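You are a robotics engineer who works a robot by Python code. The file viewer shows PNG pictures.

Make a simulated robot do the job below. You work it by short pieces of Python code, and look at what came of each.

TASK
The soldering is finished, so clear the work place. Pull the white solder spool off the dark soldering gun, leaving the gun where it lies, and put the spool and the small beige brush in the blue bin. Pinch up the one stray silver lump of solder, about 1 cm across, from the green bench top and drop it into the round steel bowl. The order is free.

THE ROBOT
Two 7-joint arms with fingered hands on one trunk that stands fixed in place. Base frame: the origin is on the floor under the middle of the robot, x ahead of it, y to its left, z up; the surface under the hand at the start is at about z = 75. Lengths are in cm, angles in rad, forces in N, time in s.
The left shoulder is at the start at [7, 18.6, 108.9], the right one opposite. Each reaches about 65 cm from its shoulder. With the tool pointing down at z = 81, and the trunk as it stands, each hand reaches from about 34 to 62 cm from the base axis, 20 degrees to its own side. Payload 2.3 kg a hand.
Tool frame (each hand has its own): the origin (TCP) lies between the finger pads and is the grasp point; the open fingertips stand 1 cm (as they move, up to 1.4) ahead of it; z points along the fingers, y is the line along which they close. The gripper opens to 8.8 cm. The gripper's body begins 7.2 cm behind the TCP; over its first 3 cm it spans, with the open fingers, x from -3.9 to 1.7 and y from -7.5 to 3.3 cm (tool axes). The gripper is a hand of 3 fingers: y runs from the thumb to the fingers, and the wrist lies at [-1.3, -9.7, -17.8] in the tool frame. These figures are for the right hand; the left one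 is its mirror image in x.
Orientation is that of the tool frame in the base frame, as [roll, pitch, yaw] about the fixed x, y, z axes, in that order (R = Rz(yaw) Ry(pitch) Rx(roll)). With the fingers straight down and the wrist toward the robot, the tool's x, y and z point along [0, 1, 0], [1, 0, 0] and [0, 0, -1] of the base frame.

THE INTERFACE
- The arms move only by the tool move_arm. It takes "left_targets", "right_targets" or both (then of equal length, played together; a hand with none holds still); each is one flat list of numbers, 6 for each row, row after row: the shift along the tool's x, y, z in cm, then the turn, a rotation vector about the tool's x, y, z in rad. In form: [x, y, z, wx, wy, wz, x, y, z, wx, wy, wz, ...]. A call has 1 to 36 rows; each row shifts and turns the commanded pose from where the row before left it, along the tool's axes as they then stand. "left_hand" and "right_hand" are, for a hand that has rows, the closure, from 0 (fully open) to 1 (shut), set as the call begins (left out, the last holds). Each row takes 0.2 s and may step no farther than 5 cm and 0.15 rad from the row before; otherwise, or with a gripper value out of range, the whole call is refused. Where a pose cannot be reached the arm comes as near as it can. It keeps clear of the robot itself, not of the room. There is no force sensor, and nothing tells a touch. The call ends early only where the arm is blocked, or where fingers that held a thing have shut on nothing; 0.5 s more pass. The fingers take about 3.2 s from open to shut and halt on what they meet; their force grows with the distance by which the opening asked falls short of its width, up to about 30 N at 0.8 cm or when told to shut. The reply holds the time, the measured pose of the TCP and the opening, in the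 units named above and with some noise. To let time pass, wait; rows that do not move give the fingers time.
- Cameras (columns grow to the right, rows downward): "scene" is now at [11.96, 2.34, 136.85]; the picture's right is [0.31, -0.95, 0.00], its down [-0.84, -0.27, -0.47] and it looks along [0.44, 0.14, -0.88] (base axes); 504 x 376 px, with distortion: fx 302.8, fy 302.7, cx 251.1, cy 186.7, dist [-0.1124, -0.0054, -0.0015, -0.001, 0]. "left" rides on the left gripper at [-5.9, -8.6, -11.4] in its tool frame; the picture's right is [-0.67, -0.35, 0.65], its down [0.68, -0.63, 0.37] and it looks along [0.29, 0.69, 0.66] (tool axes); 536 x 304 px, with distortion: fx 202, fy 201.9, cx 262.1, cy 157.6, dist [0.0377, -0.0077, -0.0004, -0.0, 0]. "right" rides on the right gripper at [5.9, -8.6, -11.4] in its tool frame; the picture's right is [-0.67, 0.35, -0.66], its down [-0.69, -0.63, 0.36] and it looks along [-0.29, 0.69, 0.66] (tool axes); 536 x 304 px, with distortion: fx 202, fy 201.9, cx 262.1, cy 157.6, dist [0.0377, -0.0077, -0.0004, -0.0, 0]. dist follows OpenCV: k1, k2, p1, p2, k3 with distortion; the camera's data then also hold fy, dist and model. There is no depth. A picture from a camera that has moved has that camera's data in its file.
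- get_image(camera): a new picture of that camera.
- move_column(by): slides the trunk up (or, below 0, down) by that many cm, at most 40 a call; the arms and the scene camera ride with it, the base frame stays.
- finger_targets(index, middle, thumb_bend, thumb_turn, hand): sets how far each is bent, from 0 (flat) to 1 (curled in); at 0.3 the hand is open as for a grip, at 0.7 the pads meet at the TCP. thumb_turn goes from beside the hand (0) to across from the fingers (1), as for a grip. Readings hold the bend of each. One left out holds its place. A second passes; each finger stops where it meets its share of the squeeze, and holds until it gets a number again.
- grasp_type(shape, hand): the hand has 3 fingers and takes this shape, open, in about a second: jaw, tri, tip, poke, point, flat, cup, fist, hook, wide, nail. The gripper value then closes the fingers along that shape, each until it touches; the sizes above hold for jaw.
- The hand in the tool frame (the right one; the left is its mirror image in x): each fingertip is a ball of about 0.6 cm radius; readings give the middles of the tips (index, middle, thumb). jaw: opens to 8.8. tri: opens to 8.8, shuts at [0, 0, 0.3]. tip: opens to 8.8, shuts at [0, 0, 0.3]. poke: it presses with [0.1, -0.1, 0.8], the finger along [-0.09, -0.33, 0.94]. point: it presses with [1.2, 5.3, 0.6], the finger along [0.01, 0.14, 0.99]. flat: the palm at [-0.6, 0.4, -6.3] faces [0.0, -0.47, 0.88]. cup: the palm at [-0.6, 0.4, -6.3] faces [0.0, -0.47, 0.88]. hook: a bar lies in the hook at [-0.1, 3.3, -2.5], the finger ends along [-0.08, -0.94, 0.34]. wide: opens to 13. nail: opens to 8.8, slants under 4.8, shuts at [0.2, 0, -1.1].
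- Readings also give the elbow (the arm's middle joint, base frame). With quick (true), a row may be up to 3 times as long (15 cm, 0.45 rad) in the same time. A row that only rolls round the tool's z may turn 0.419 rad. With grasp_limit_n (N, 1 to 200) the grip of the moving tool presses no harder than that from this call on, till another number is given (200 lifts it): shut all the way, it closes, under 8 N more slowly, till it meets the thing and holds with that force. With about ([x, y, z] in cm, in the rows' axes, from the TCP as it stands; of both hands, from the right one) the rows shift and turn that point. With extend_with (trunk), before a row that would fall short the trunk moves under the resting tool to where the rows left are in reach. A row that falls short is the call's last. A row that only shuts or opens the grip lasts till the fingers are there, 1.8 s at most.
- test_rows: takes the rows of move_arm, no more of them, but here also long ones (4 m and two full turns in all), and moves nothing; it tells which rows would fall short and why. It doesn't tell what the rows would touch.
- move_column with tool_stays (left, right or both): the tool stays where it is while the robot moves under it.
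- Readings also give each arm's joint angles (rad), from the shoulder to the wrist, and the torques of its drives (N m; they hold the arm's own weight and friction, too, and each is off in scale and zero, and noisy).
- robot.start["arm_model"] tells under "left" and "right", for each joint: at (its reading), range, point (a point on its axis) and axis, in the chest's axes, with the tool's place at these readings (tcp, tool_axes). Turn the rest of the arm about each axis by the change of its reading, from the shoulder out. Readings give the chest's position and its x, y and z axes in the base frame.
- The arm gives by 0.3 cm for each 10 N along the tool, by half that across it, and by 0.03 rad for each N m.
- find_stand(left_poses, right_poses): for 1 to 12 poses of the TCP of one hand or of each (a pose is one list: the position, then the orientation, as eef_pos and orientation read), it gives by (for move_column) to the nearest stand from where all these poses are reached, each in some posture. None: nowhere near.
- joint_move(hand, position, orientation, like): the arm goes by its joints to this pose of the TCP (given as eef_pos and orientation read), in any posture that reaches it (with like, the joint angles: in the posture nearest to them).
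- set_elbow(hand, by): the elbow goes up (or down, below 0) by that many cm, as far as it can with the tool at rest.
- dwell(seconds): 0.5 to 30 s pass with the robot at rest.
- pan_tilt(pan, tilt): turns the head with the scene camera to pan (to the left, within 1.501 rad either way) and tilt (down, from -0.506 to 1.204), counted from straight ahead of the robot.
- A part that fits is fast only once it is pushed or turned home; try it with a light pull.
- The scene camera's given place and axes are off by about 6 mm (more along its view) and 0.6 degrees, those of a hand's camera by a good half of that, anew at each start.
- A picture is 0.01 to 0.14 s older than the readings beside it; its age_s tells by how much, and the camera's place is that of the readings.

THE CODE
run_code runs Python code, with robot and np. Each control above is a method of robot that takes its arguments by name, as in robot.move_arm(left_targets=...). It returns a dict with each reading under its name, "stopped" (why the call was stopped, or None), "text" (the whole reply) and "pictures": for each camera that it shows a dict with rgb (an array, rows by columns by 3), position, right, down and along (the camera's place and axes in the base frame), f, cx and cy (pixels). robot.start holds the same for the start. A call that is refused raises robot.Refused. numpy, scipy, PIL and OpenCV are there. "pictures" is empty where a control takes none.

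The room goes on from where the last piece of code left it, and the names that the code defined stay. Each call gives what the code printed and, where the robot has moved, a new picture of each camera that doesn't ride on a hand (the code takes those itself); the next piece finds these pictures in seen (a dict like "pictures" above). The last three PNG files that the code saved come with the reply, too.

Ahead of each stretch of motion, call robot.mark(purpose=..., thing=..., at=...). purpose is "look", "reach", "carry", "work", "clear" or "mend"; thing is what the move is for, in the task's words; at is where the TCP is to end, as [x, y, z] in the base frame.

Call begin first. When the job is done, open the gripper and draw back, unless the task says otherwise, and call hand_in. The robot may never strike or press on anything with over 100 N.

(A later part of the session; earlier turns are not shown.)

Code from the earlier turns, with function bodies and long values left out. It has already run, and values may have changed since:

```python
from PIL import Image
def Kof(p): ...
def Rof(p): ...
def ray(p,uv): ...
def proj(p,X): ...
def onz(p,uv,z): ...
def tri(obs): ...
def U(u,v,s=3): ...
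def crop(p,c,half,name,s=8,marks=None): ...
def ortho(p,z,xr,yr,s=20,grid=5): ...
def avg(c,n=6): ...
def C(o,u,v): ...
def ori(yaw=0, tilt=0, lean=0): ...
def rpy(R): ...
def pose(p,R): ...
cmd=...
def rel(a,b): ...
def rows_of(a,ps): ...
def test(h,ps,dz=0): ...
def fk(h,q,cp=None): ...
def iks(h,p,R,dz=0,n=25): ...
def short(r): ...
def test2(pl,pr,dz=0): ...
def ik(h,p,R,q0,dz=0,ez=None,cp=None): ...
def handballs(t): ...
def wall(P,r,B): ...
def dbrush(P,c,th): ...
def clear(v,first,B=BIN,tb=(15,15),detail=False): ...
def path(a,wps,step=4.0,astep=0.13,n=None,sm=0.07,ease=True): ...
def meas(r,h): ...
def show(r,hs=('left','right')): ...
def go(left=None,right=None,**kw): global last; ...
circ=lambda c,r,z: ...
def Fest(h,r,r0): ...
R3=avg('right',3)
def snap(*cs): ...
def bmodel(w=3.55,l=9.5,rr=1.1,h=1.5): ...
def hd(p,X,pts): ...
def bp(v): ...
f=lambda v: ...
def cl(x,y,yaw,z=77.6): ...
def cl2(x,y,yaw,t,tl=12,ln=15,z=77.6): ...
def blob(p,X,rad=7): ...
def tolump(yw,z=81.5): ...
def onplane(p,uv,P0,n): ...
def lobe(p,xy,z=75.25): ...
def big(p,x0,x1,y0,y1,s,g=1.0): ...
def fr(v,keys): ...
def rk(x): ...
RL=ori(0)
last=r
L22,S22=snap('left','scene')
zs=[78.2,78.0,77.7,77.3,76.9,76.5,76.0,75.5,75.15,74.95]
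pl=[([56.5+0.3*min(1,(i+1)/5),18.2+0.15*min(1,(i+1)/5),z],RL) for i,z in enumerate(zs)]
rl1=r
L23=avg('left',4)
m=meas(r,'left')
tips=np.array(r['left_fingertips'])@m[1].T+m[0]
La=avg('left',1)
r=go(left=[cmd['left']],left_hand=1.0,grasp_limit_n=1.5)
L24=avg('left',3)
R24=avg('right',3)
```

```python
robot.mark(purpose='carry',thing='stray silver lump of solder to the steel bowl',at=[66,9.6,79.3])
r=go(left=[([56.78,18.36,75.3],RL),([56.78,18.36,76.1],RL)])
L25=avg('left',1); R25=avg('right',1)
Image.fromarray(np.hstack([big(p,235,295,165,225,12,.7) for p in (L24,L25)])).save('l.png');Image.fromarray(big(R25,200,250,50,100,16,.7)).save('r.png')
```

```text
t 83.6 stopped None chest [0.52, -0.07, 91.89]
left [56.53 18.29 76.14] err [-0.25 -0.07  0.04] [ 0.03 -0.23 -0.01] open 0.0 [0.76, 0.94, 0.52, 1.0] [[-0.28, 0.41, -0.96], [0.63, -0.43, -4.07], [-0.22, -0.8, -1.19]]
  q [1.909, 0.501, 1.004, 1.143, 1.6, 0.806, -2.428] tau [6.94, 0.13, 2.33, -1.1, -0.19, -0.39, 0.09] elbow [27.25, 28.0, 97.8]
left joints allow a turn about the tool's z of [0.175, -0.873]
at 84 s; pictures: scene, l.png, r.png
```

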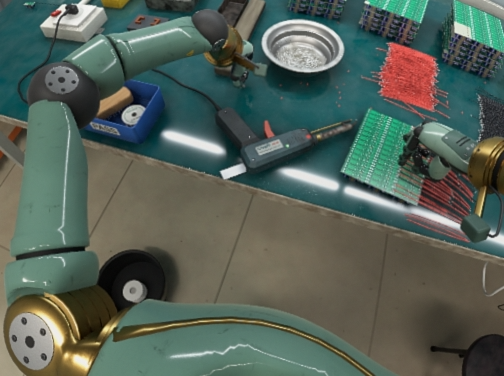

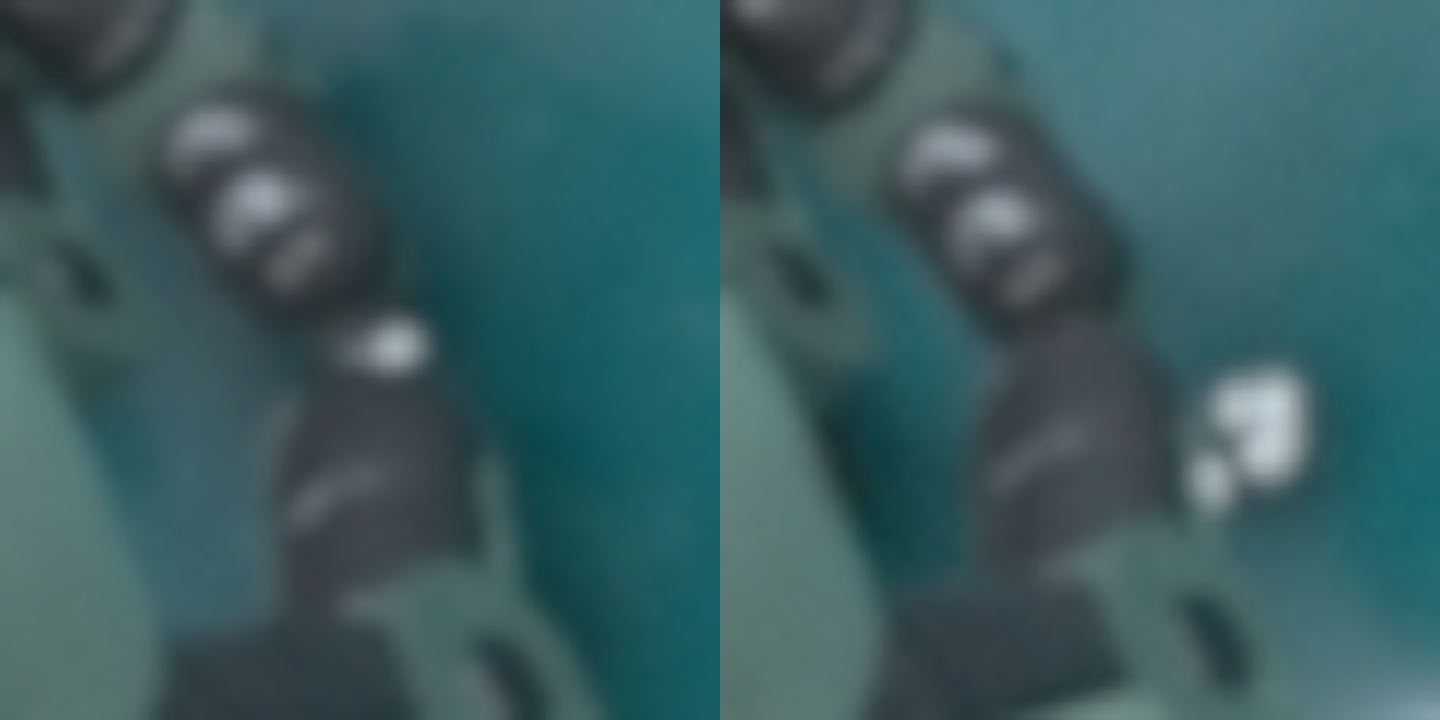

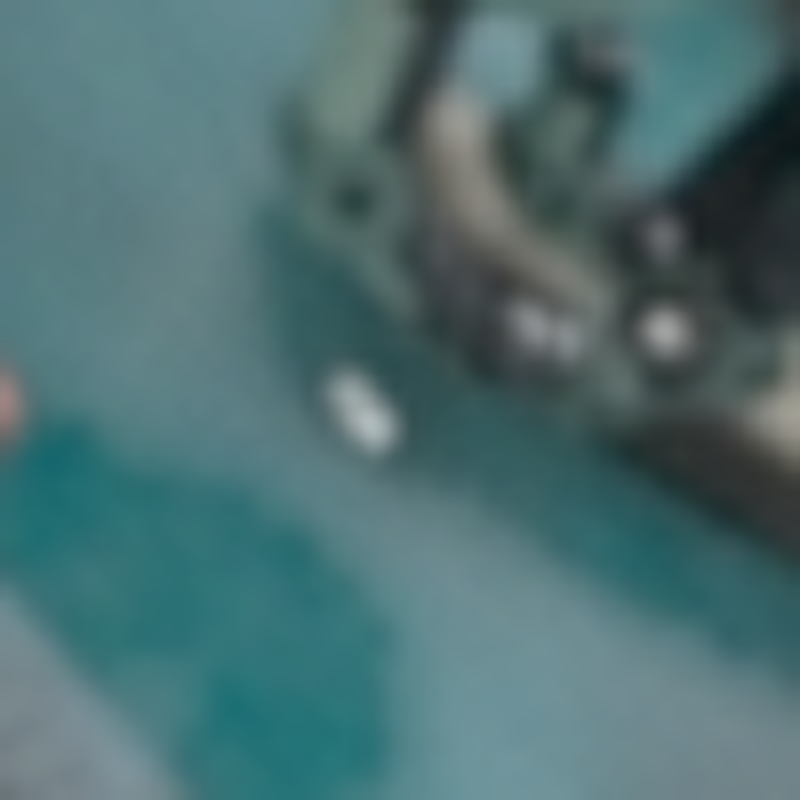

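```python
L25=avg('left',4); print(onz(L25,(235+(1270-720)/12,165+425/12),75.1),onz(L25,(235+(1212-720)/12,165+482/12),75.1))
robot.mark(purpose='mend',thing='stray silver lump of solder (pinch it up again)',at=[56.6,18.3,74.5])
r=go(left=[([56.78,18.33,z],RL) for z in (76.1,76.0,75.9,75.6,75.2,74.9)],left_hand=0.77,grasp_limit_n=200); rl1=r
if r['left_opening']>1.7:
    r=go(left=[([56.78,18.33,z],RL) for z in (74.6,74.4)]); print(Fest('left',r,rl1))
L26=avg('left',8); m=meas(r,'left'); tips=np.array(r['left_fingertips'])@m[1].T+m[0]; print(tips)
Image.fromarray(np.hstack([ortho(L26,z,(53.5,59.5),(15,21),100,1) for z in (75.15,tips[[0,2],2].mean())])).save('o1.png')
Image.fromarray(np.hstack([big(p,235,295,165,225,12,.5) for p in (La,L26)])).save('l.png')
```

```text
[56.14 17.93 75.1 ] [56.11 18.48 75.1 ]
t 85.5 stopped None chest [0.5, -0.05, 91.98]
left [56.67 18.19 74.87] err [-0.11 -0.14 -0.03] [ 0.03 -0.23 -0.01] open 1.86 [0.71, 0.93, 0.5, 1.0] [[-0.25, 1.57, -1.02], [0.63, -0.3, -3.99], [-0.2, -1.71, -1.11]]
  q [1.887, 0.501, 0.991, 1.148, 1.58, 0.778, -2.403] tau [7.48, 0.17, 2.47, -1.01, -0.15, -0.3, 0.08] elbow [27.54, 27.85, 97.28]
left joints allow a turn about the tool's z of [0.175, -0.873]
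t 86.4 stopped None chest [0.35, -0.04, 91.97]
left [56.59 18.27 74.65] err [-0.19 -0.06  0.25] [-0.03 -0.23 -0.13] open 1.93 [0.71, 0.93, 0.5, 1.0] [[-0.18, 1.59, -1.07], [0.63, -0.3, -3.99], [-0.2, -1.71, -1.11]]
  q [1.874, 0.494, 0.99, 1.138, 1.576, 0.768, -2.402] tau [4.99, -0.99, 1.87, -0.73, 0.11, -0.08, 0.0] elbow [27.41, 27.98, 96.96]
left joints allow a turn about the tool's z of [0.175, -0.873]
[ 3.77 -2.   -6.27]
[[58.18 18.1  75.72]
 [56.29 18.92 78.64]
 [54.88 18.07 75.76]]
at 86 s; pictures: scene, o1.png, l.png
```

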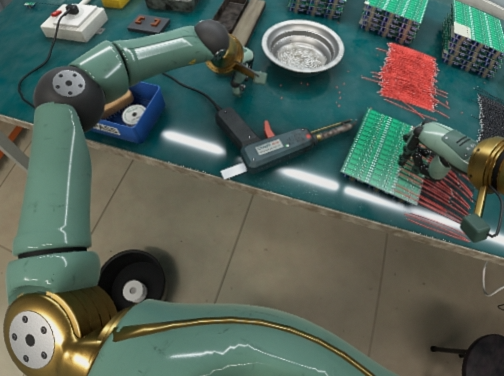

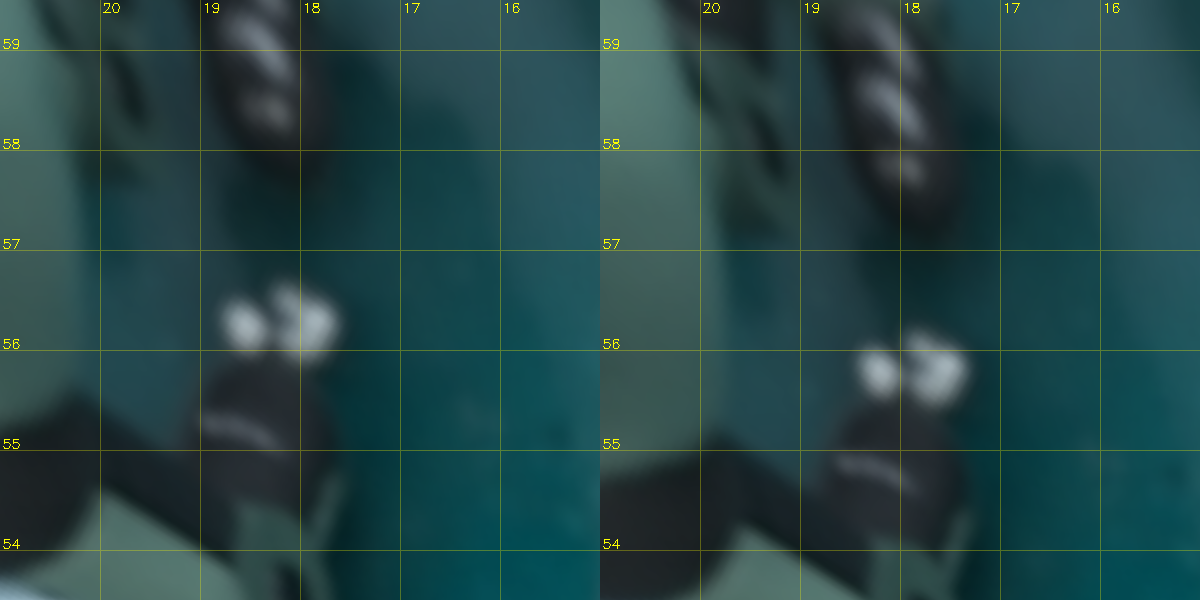

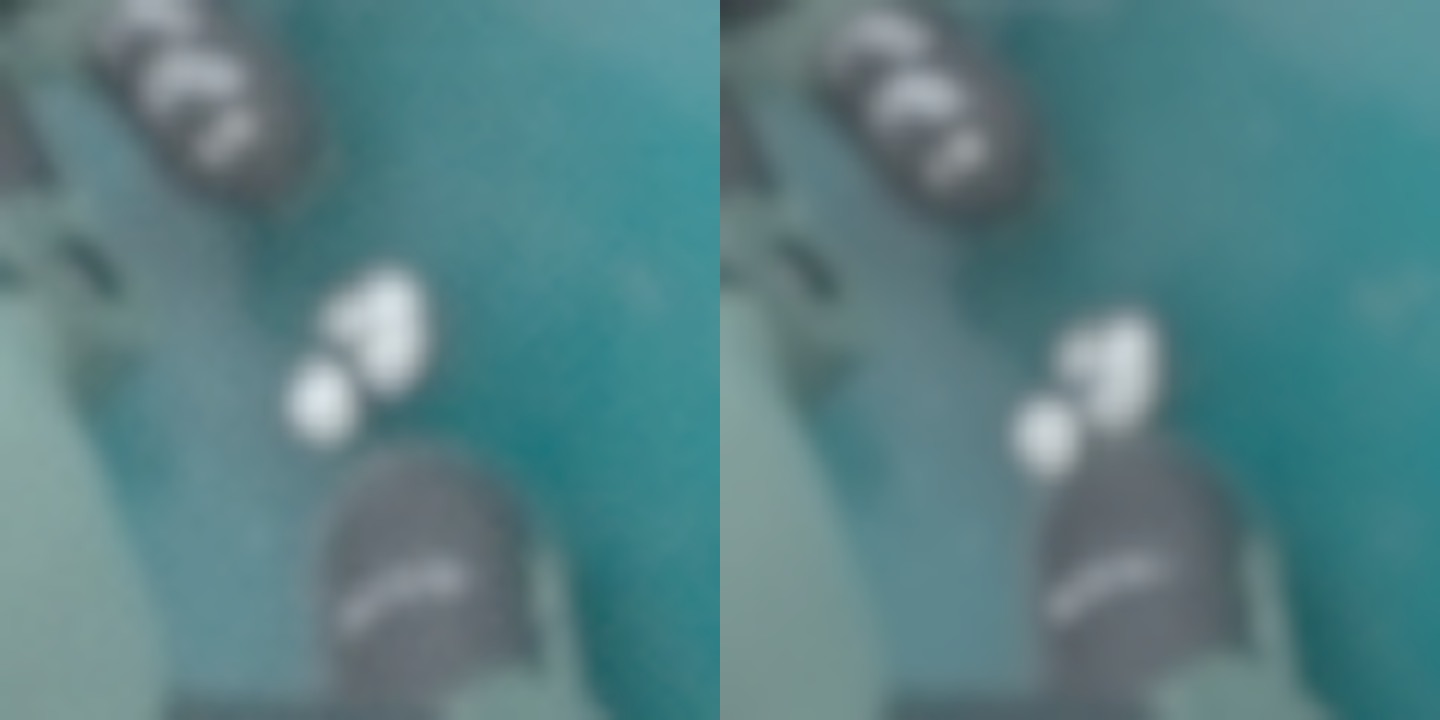

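```python
r=go(left=[cmd['left']],left_hand=1.0,grasp_limit_n=5); print(Fest('left',r,rl1))
L24=avg('left',2)
r=go(left=[([56.78,18.33,75.2],RL),([56.78,18.33,76.0],RL)])
L25=avg('left',1); R25=avg('right',1)
Image.fromarray(np.hstack([big(p,235,295,165,225,12,.6) for p in (L24,L25)])).save('l.png');Image.fromarray(big(R25,200,250,50,100,16,.7)).save('r.png')
```

```text
t 88.1 stopped None chest [0.4, 0.01, 91.95]
left [56.65 18.29 74.5 ] err [-0.13 -0.04  0.1 ] [ 0.03 -0.23 -0.01] open 0.38 [0.76, 0.97, 0.5, 1.0] [[-0.28, 0.47, -1.15], [0.69, -0.28, -4.52], [-0.2, -1.24, -1.17]]
  q [1.876, 0.499, 0.988, 1.147, 1.573, 0.768, -2.398] tau [6.3, -0.48, 2.02, -0.98, 0.03, -0.07, -0.01] elbow [27.58, 27.84, 97.13]
left joints allow a turn about the tool's z of [0.175, -0.873]
[ 1.71 -0.84 -3.05]
t 89.0 stopped None chest [0.43, 0.03, 91.95]
left [56.54 18.2  75.95] err [-0.24 -0.13 -0.05] [ 0.03 -0.23 -0.01] open 0.22 [0.76, 0.99, 0.5, 1.0] [[-0.39, 0.39, -1.07], [0.7, -0.3, -4.88], [-0.2, -1.24, -1.17]]
  q [1.909, 0.501, 1.002, 1.147, 1.597, 0.805, -2.423] tau [7.51, -0.36, 2.77, -1.35, -0.09, -0.24, 0.06] elbow [27.3, 27.98, 97.56]
left joints allow a turn about the tool's z of [0.175, -0.873]
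at 89 s; pictures: scene, l.png, r.png
```

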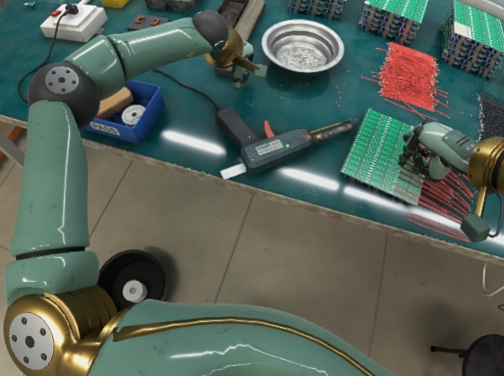

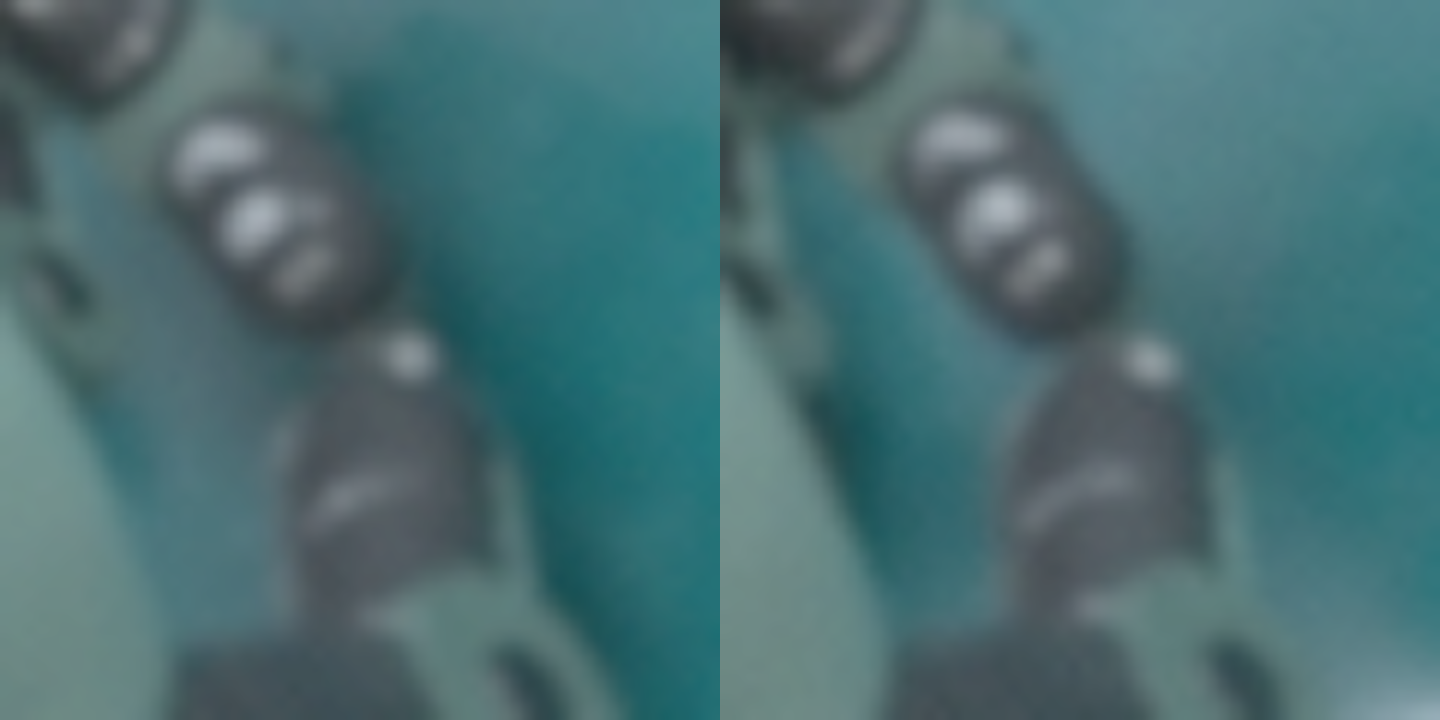

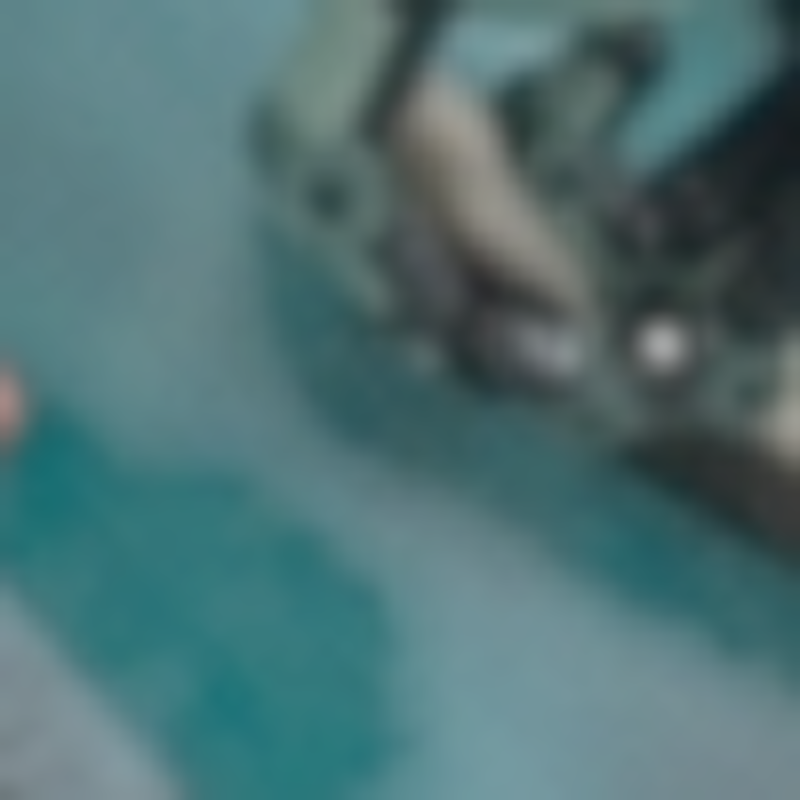

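```python
W=[([56.8,18.2,77.8],0,2),([57.2,17.3,80.6],-1,9),([59,15,82.0],-3,17),([62,12.3,82.1],-5,25),([64.6,10.4,81.4],-7,31),([65.9,9.6,80.1],-8,33),([66.3,9.3,79.2],-8,33)]
pl=[(p,ori(y,t)) for p,y,t in W]
t=short(test('left',pl)); print(t)
if 'every' in t:
    robot.mark(purpose='carry',thing='stray silver lump of solder to the steel bowl',at=[66.3,9.3,79.2])
    r=go(left=pl)
    L27,R27=snap('left','right')
    Image.fromarray(np.hstack([big(p,235,295,165,225,12,.6) for p in (L25,L27)])).save('l.png')
```

```text
every row is in reach
t 90.8 stopped stopped in row 7 (left hand): the held thing left the tool; the commanded pose is now the measured one chest [0.54, 0.01, 91.86]
left [66.26  9.15 79.28] err [-0.04 -0.15  0.08] [0.19 0.09 0.07] open 0.0 [0.77, 0.99, 0.5, 1.0] [[-0.37, 0.07, -1.09], [0.73, -0.17, -4.77], [-0.26, -0.83, -1.21]]
  q [1.726, 0.225, 1.012, 0.878, 0.684, 0.384, -1.662] tau [7.76, 0.3, 2.43, -1.34, -0.24, 0.0, 0.12] elbow [29.67, 21.57, 94.21]
left joints allow a turn about the tool's z of [0.175, -0.698]
stopped in row 7 (left hand) the held thing left the tool; the commanded pose is now the measured one
at 91 s; pictures: scene, left_.png, right_.png, l.png
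```

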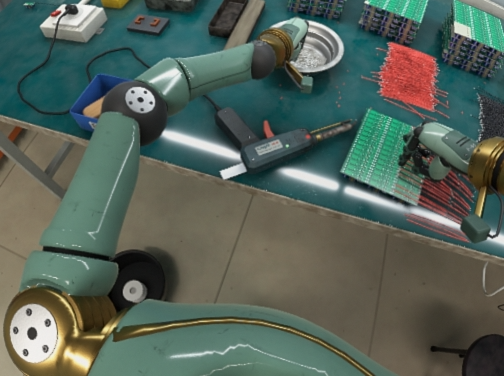

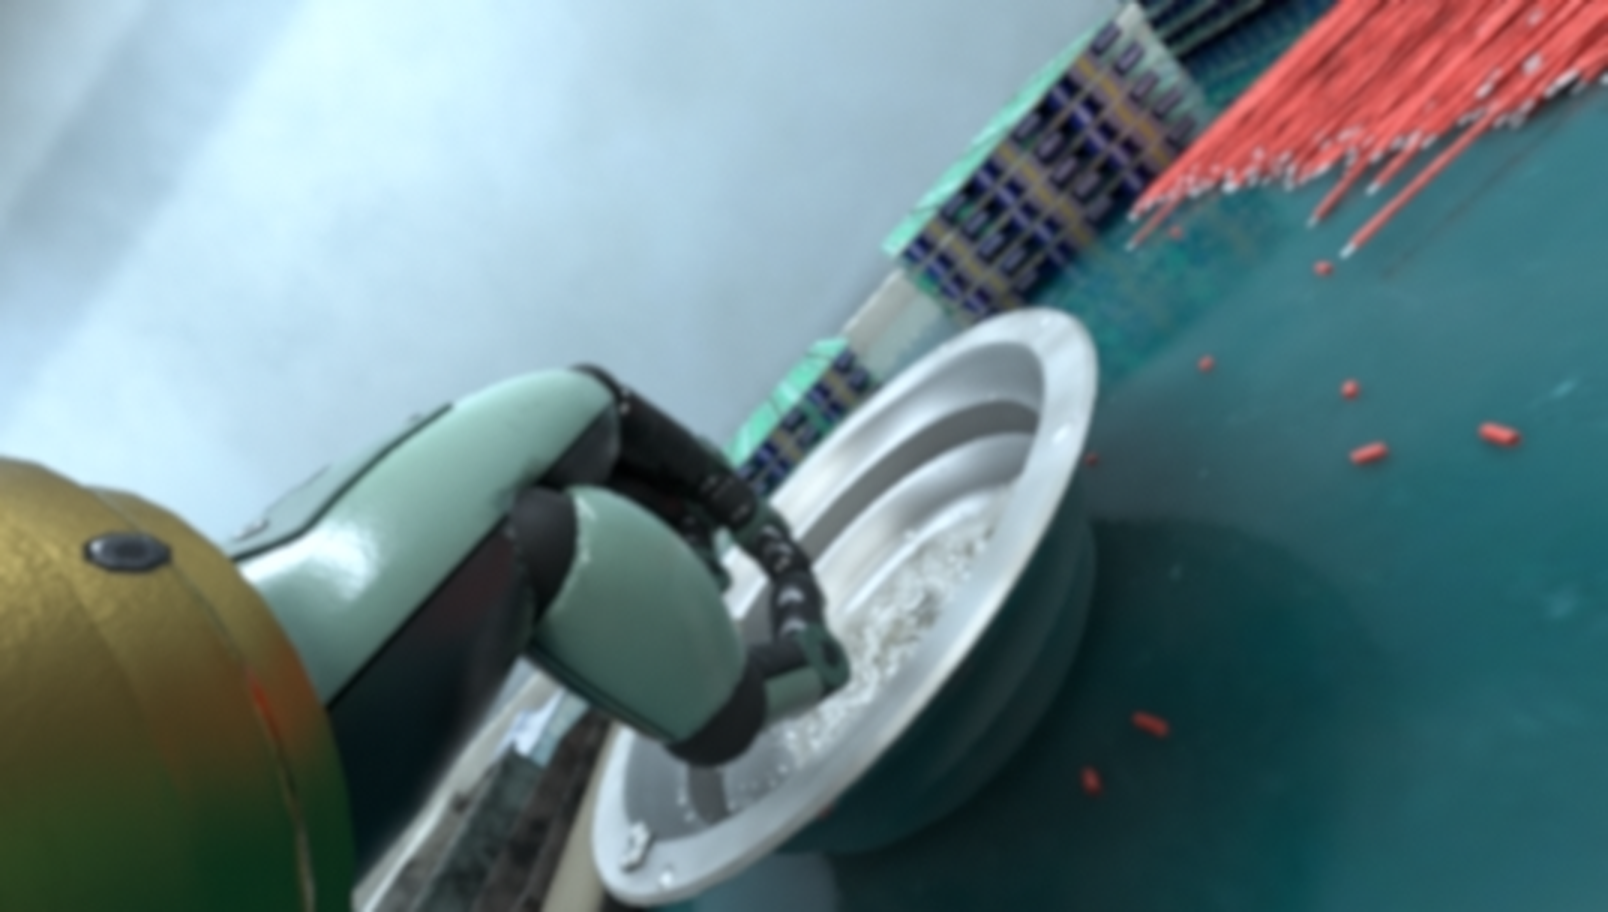

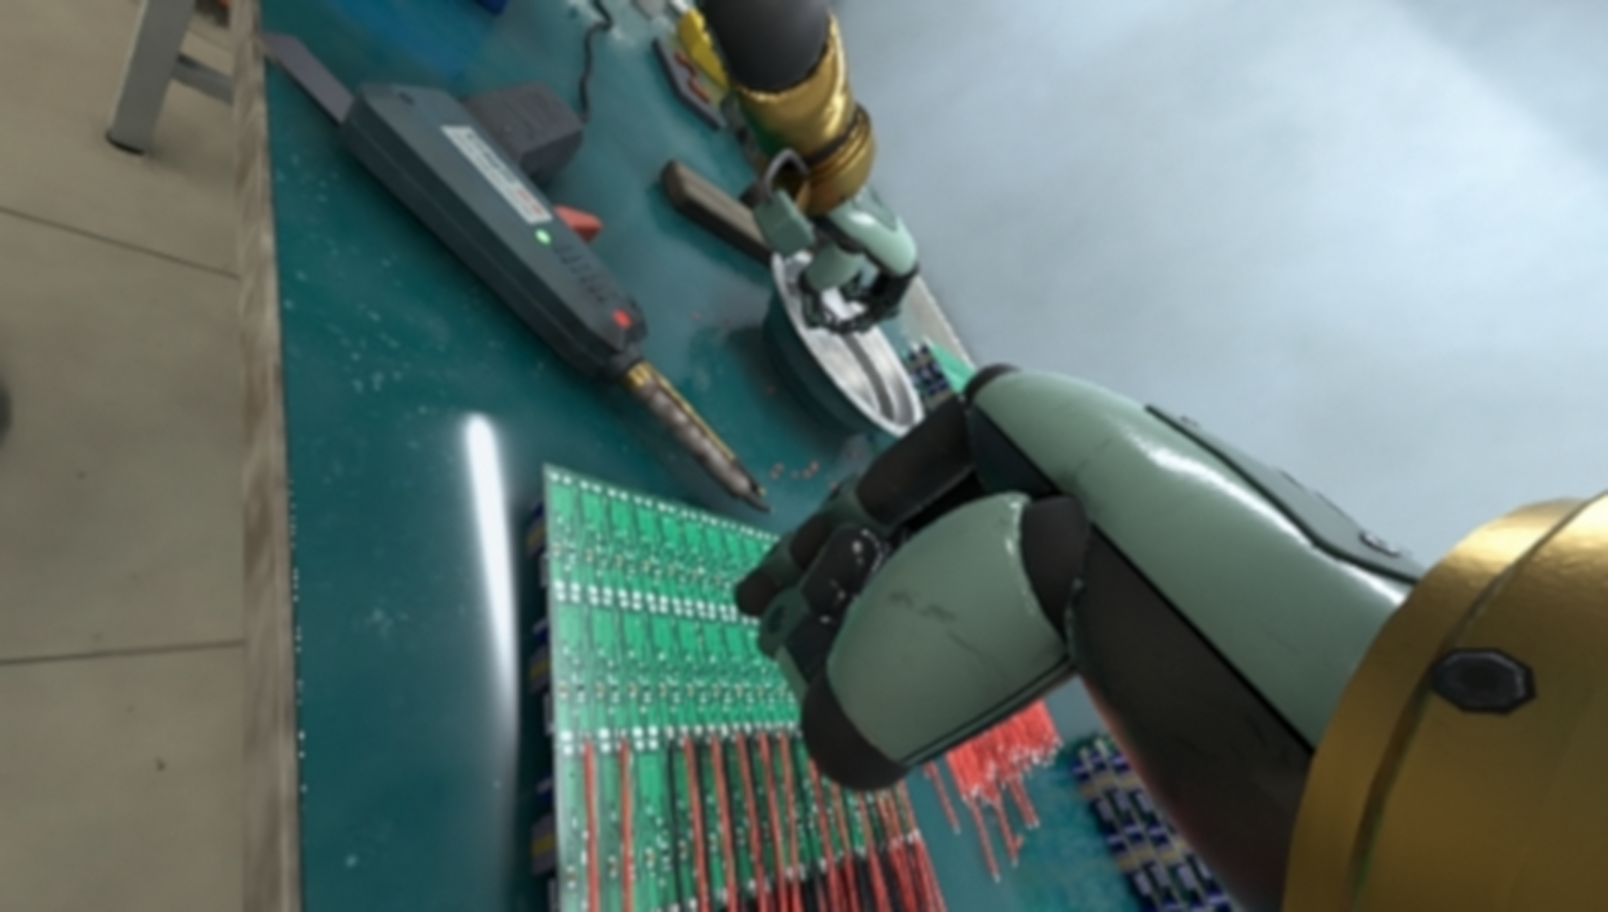

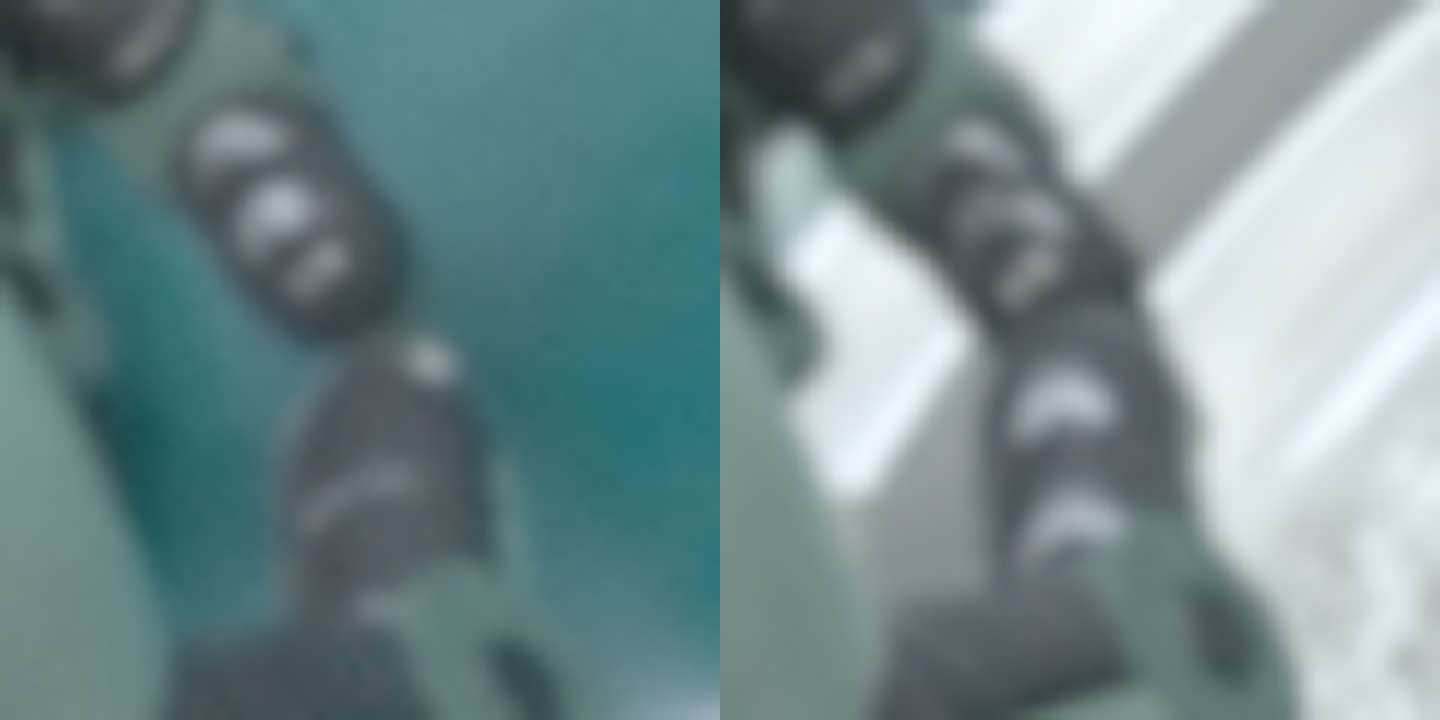

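```python
cmd['left']=meas(last,'left')
L27=avg('left',8);R27=avg('right',8);S27=avg('scene',8)
Image.fromarray(big(L27,185,245,244,304,15,1.)).save('l.png')
Image.fromarray(np.hstack([big(p,250,280,75,105,24,1.) for p in (R25,R27)])).save('r.png')
Image.fromarray(ortho(L27,79.75,(57,77),(-1,19),45,1)).save('o1.png')
print(onz(L27,U(636,845),79.9), proj(R27,onz(L27,U(636,845),79.9)))
```

```text
[61.36 13.45 79.9 ] [[259.3  85.4]]
at 91 s; pictures: l.png, r.png, o1.png
```

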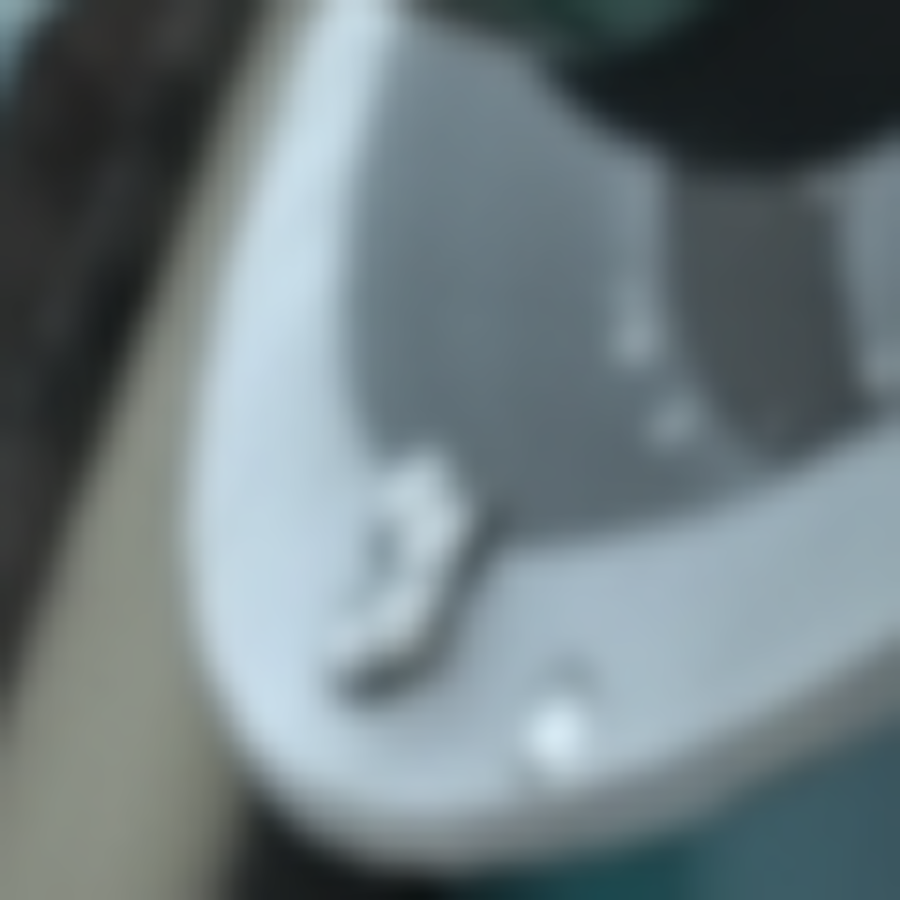

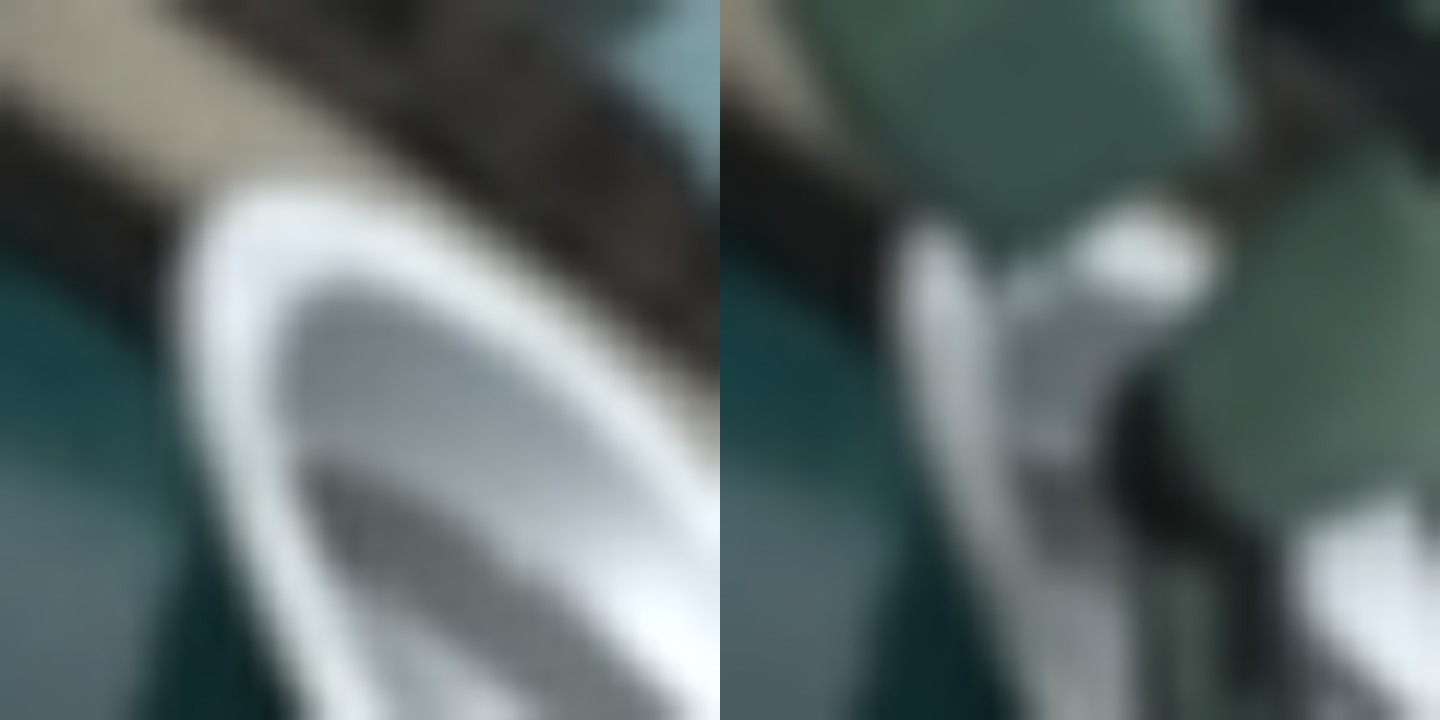

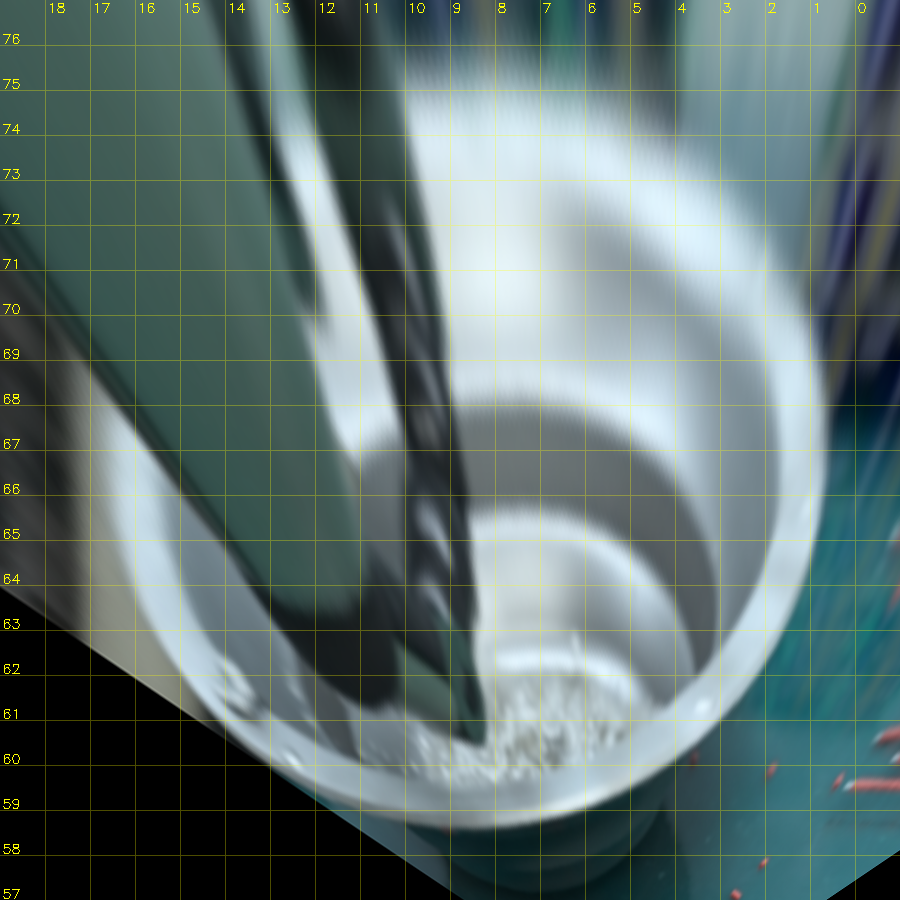

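```python
RN=ori(10,11)
pl=path(cmd['left'],[([65.8,9.6,82.3],ori(-7,31)),([61.2,15.2,82.4],ori(7,14)),([60.7,16.3,80.6],RN)],step=3,sm=0.06)
t=short(test('left',pl+[([61,16,79.3],RN),([63,13.2,79.3],RN)])); print(t,[p[0] for p in pl])
if 'every' in t:
    robot.mark(purpose='mend',thing='stray silver lump of solder (nudge it off the rim into the bowl)',at=[62.8,13.4,79.4])
    r=go(left=pl)
    L28,R28=snap('left','right'); m=meas(r,'left'); tips=np.array(r['left_fingertips'])@m[1].T+m[0]; print(tips)
    L28=avg('left',6)
    Image.fromarray(np.vstack([np.hstack([ortho(p,z,(59,65),(11,17),70,1) for p in (L27,L28,R28)]) for z in (79.5,79.8)])).save('o1.png')
```

```text
every row is in reach [array([66.07,  9.34, 80.53]), array([65.37, 10.12, 82.23]), array([64.07, 11.7 , 82.34]), array([62.74, 13.33, 82.37]), array([61.46, 14.93, 82.25]), array([60.88, 15.91, 81.22]), array([60.7, 16.3, 80.6])]
t 92.7 stopped None chest [0.51, 0.05, 91.86]
left [60.54 16.43 80.58] err [-0.16  0.13 -0.02] [ 0.02 -0.12 -0.  ] open 0.0 [0.77, 0.97, 0.51, 1.0] [[-0.44, 0.22, -1.13], [0.68, -0.25, -4.51], [-0.26, -0.83, -1.21]]
  q [1.981, 0.326, 0.911, 1.042, 1.449, 0.791, -2.075] tau [7.2, -0.47, 2.04, -1.87, -0.23, -0.17, 0.1] elbow [28.02, 24.0, 99.42]
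left joints allow a turn about the tool's z of [0.349, -0.698]
[[60.62 16.   81.73]
 [59.33 16.92 84.96]
 [59.56 15.99 81.61]]
at 93 s; pictures: scene, left_.png, right_.png, o1.png
```

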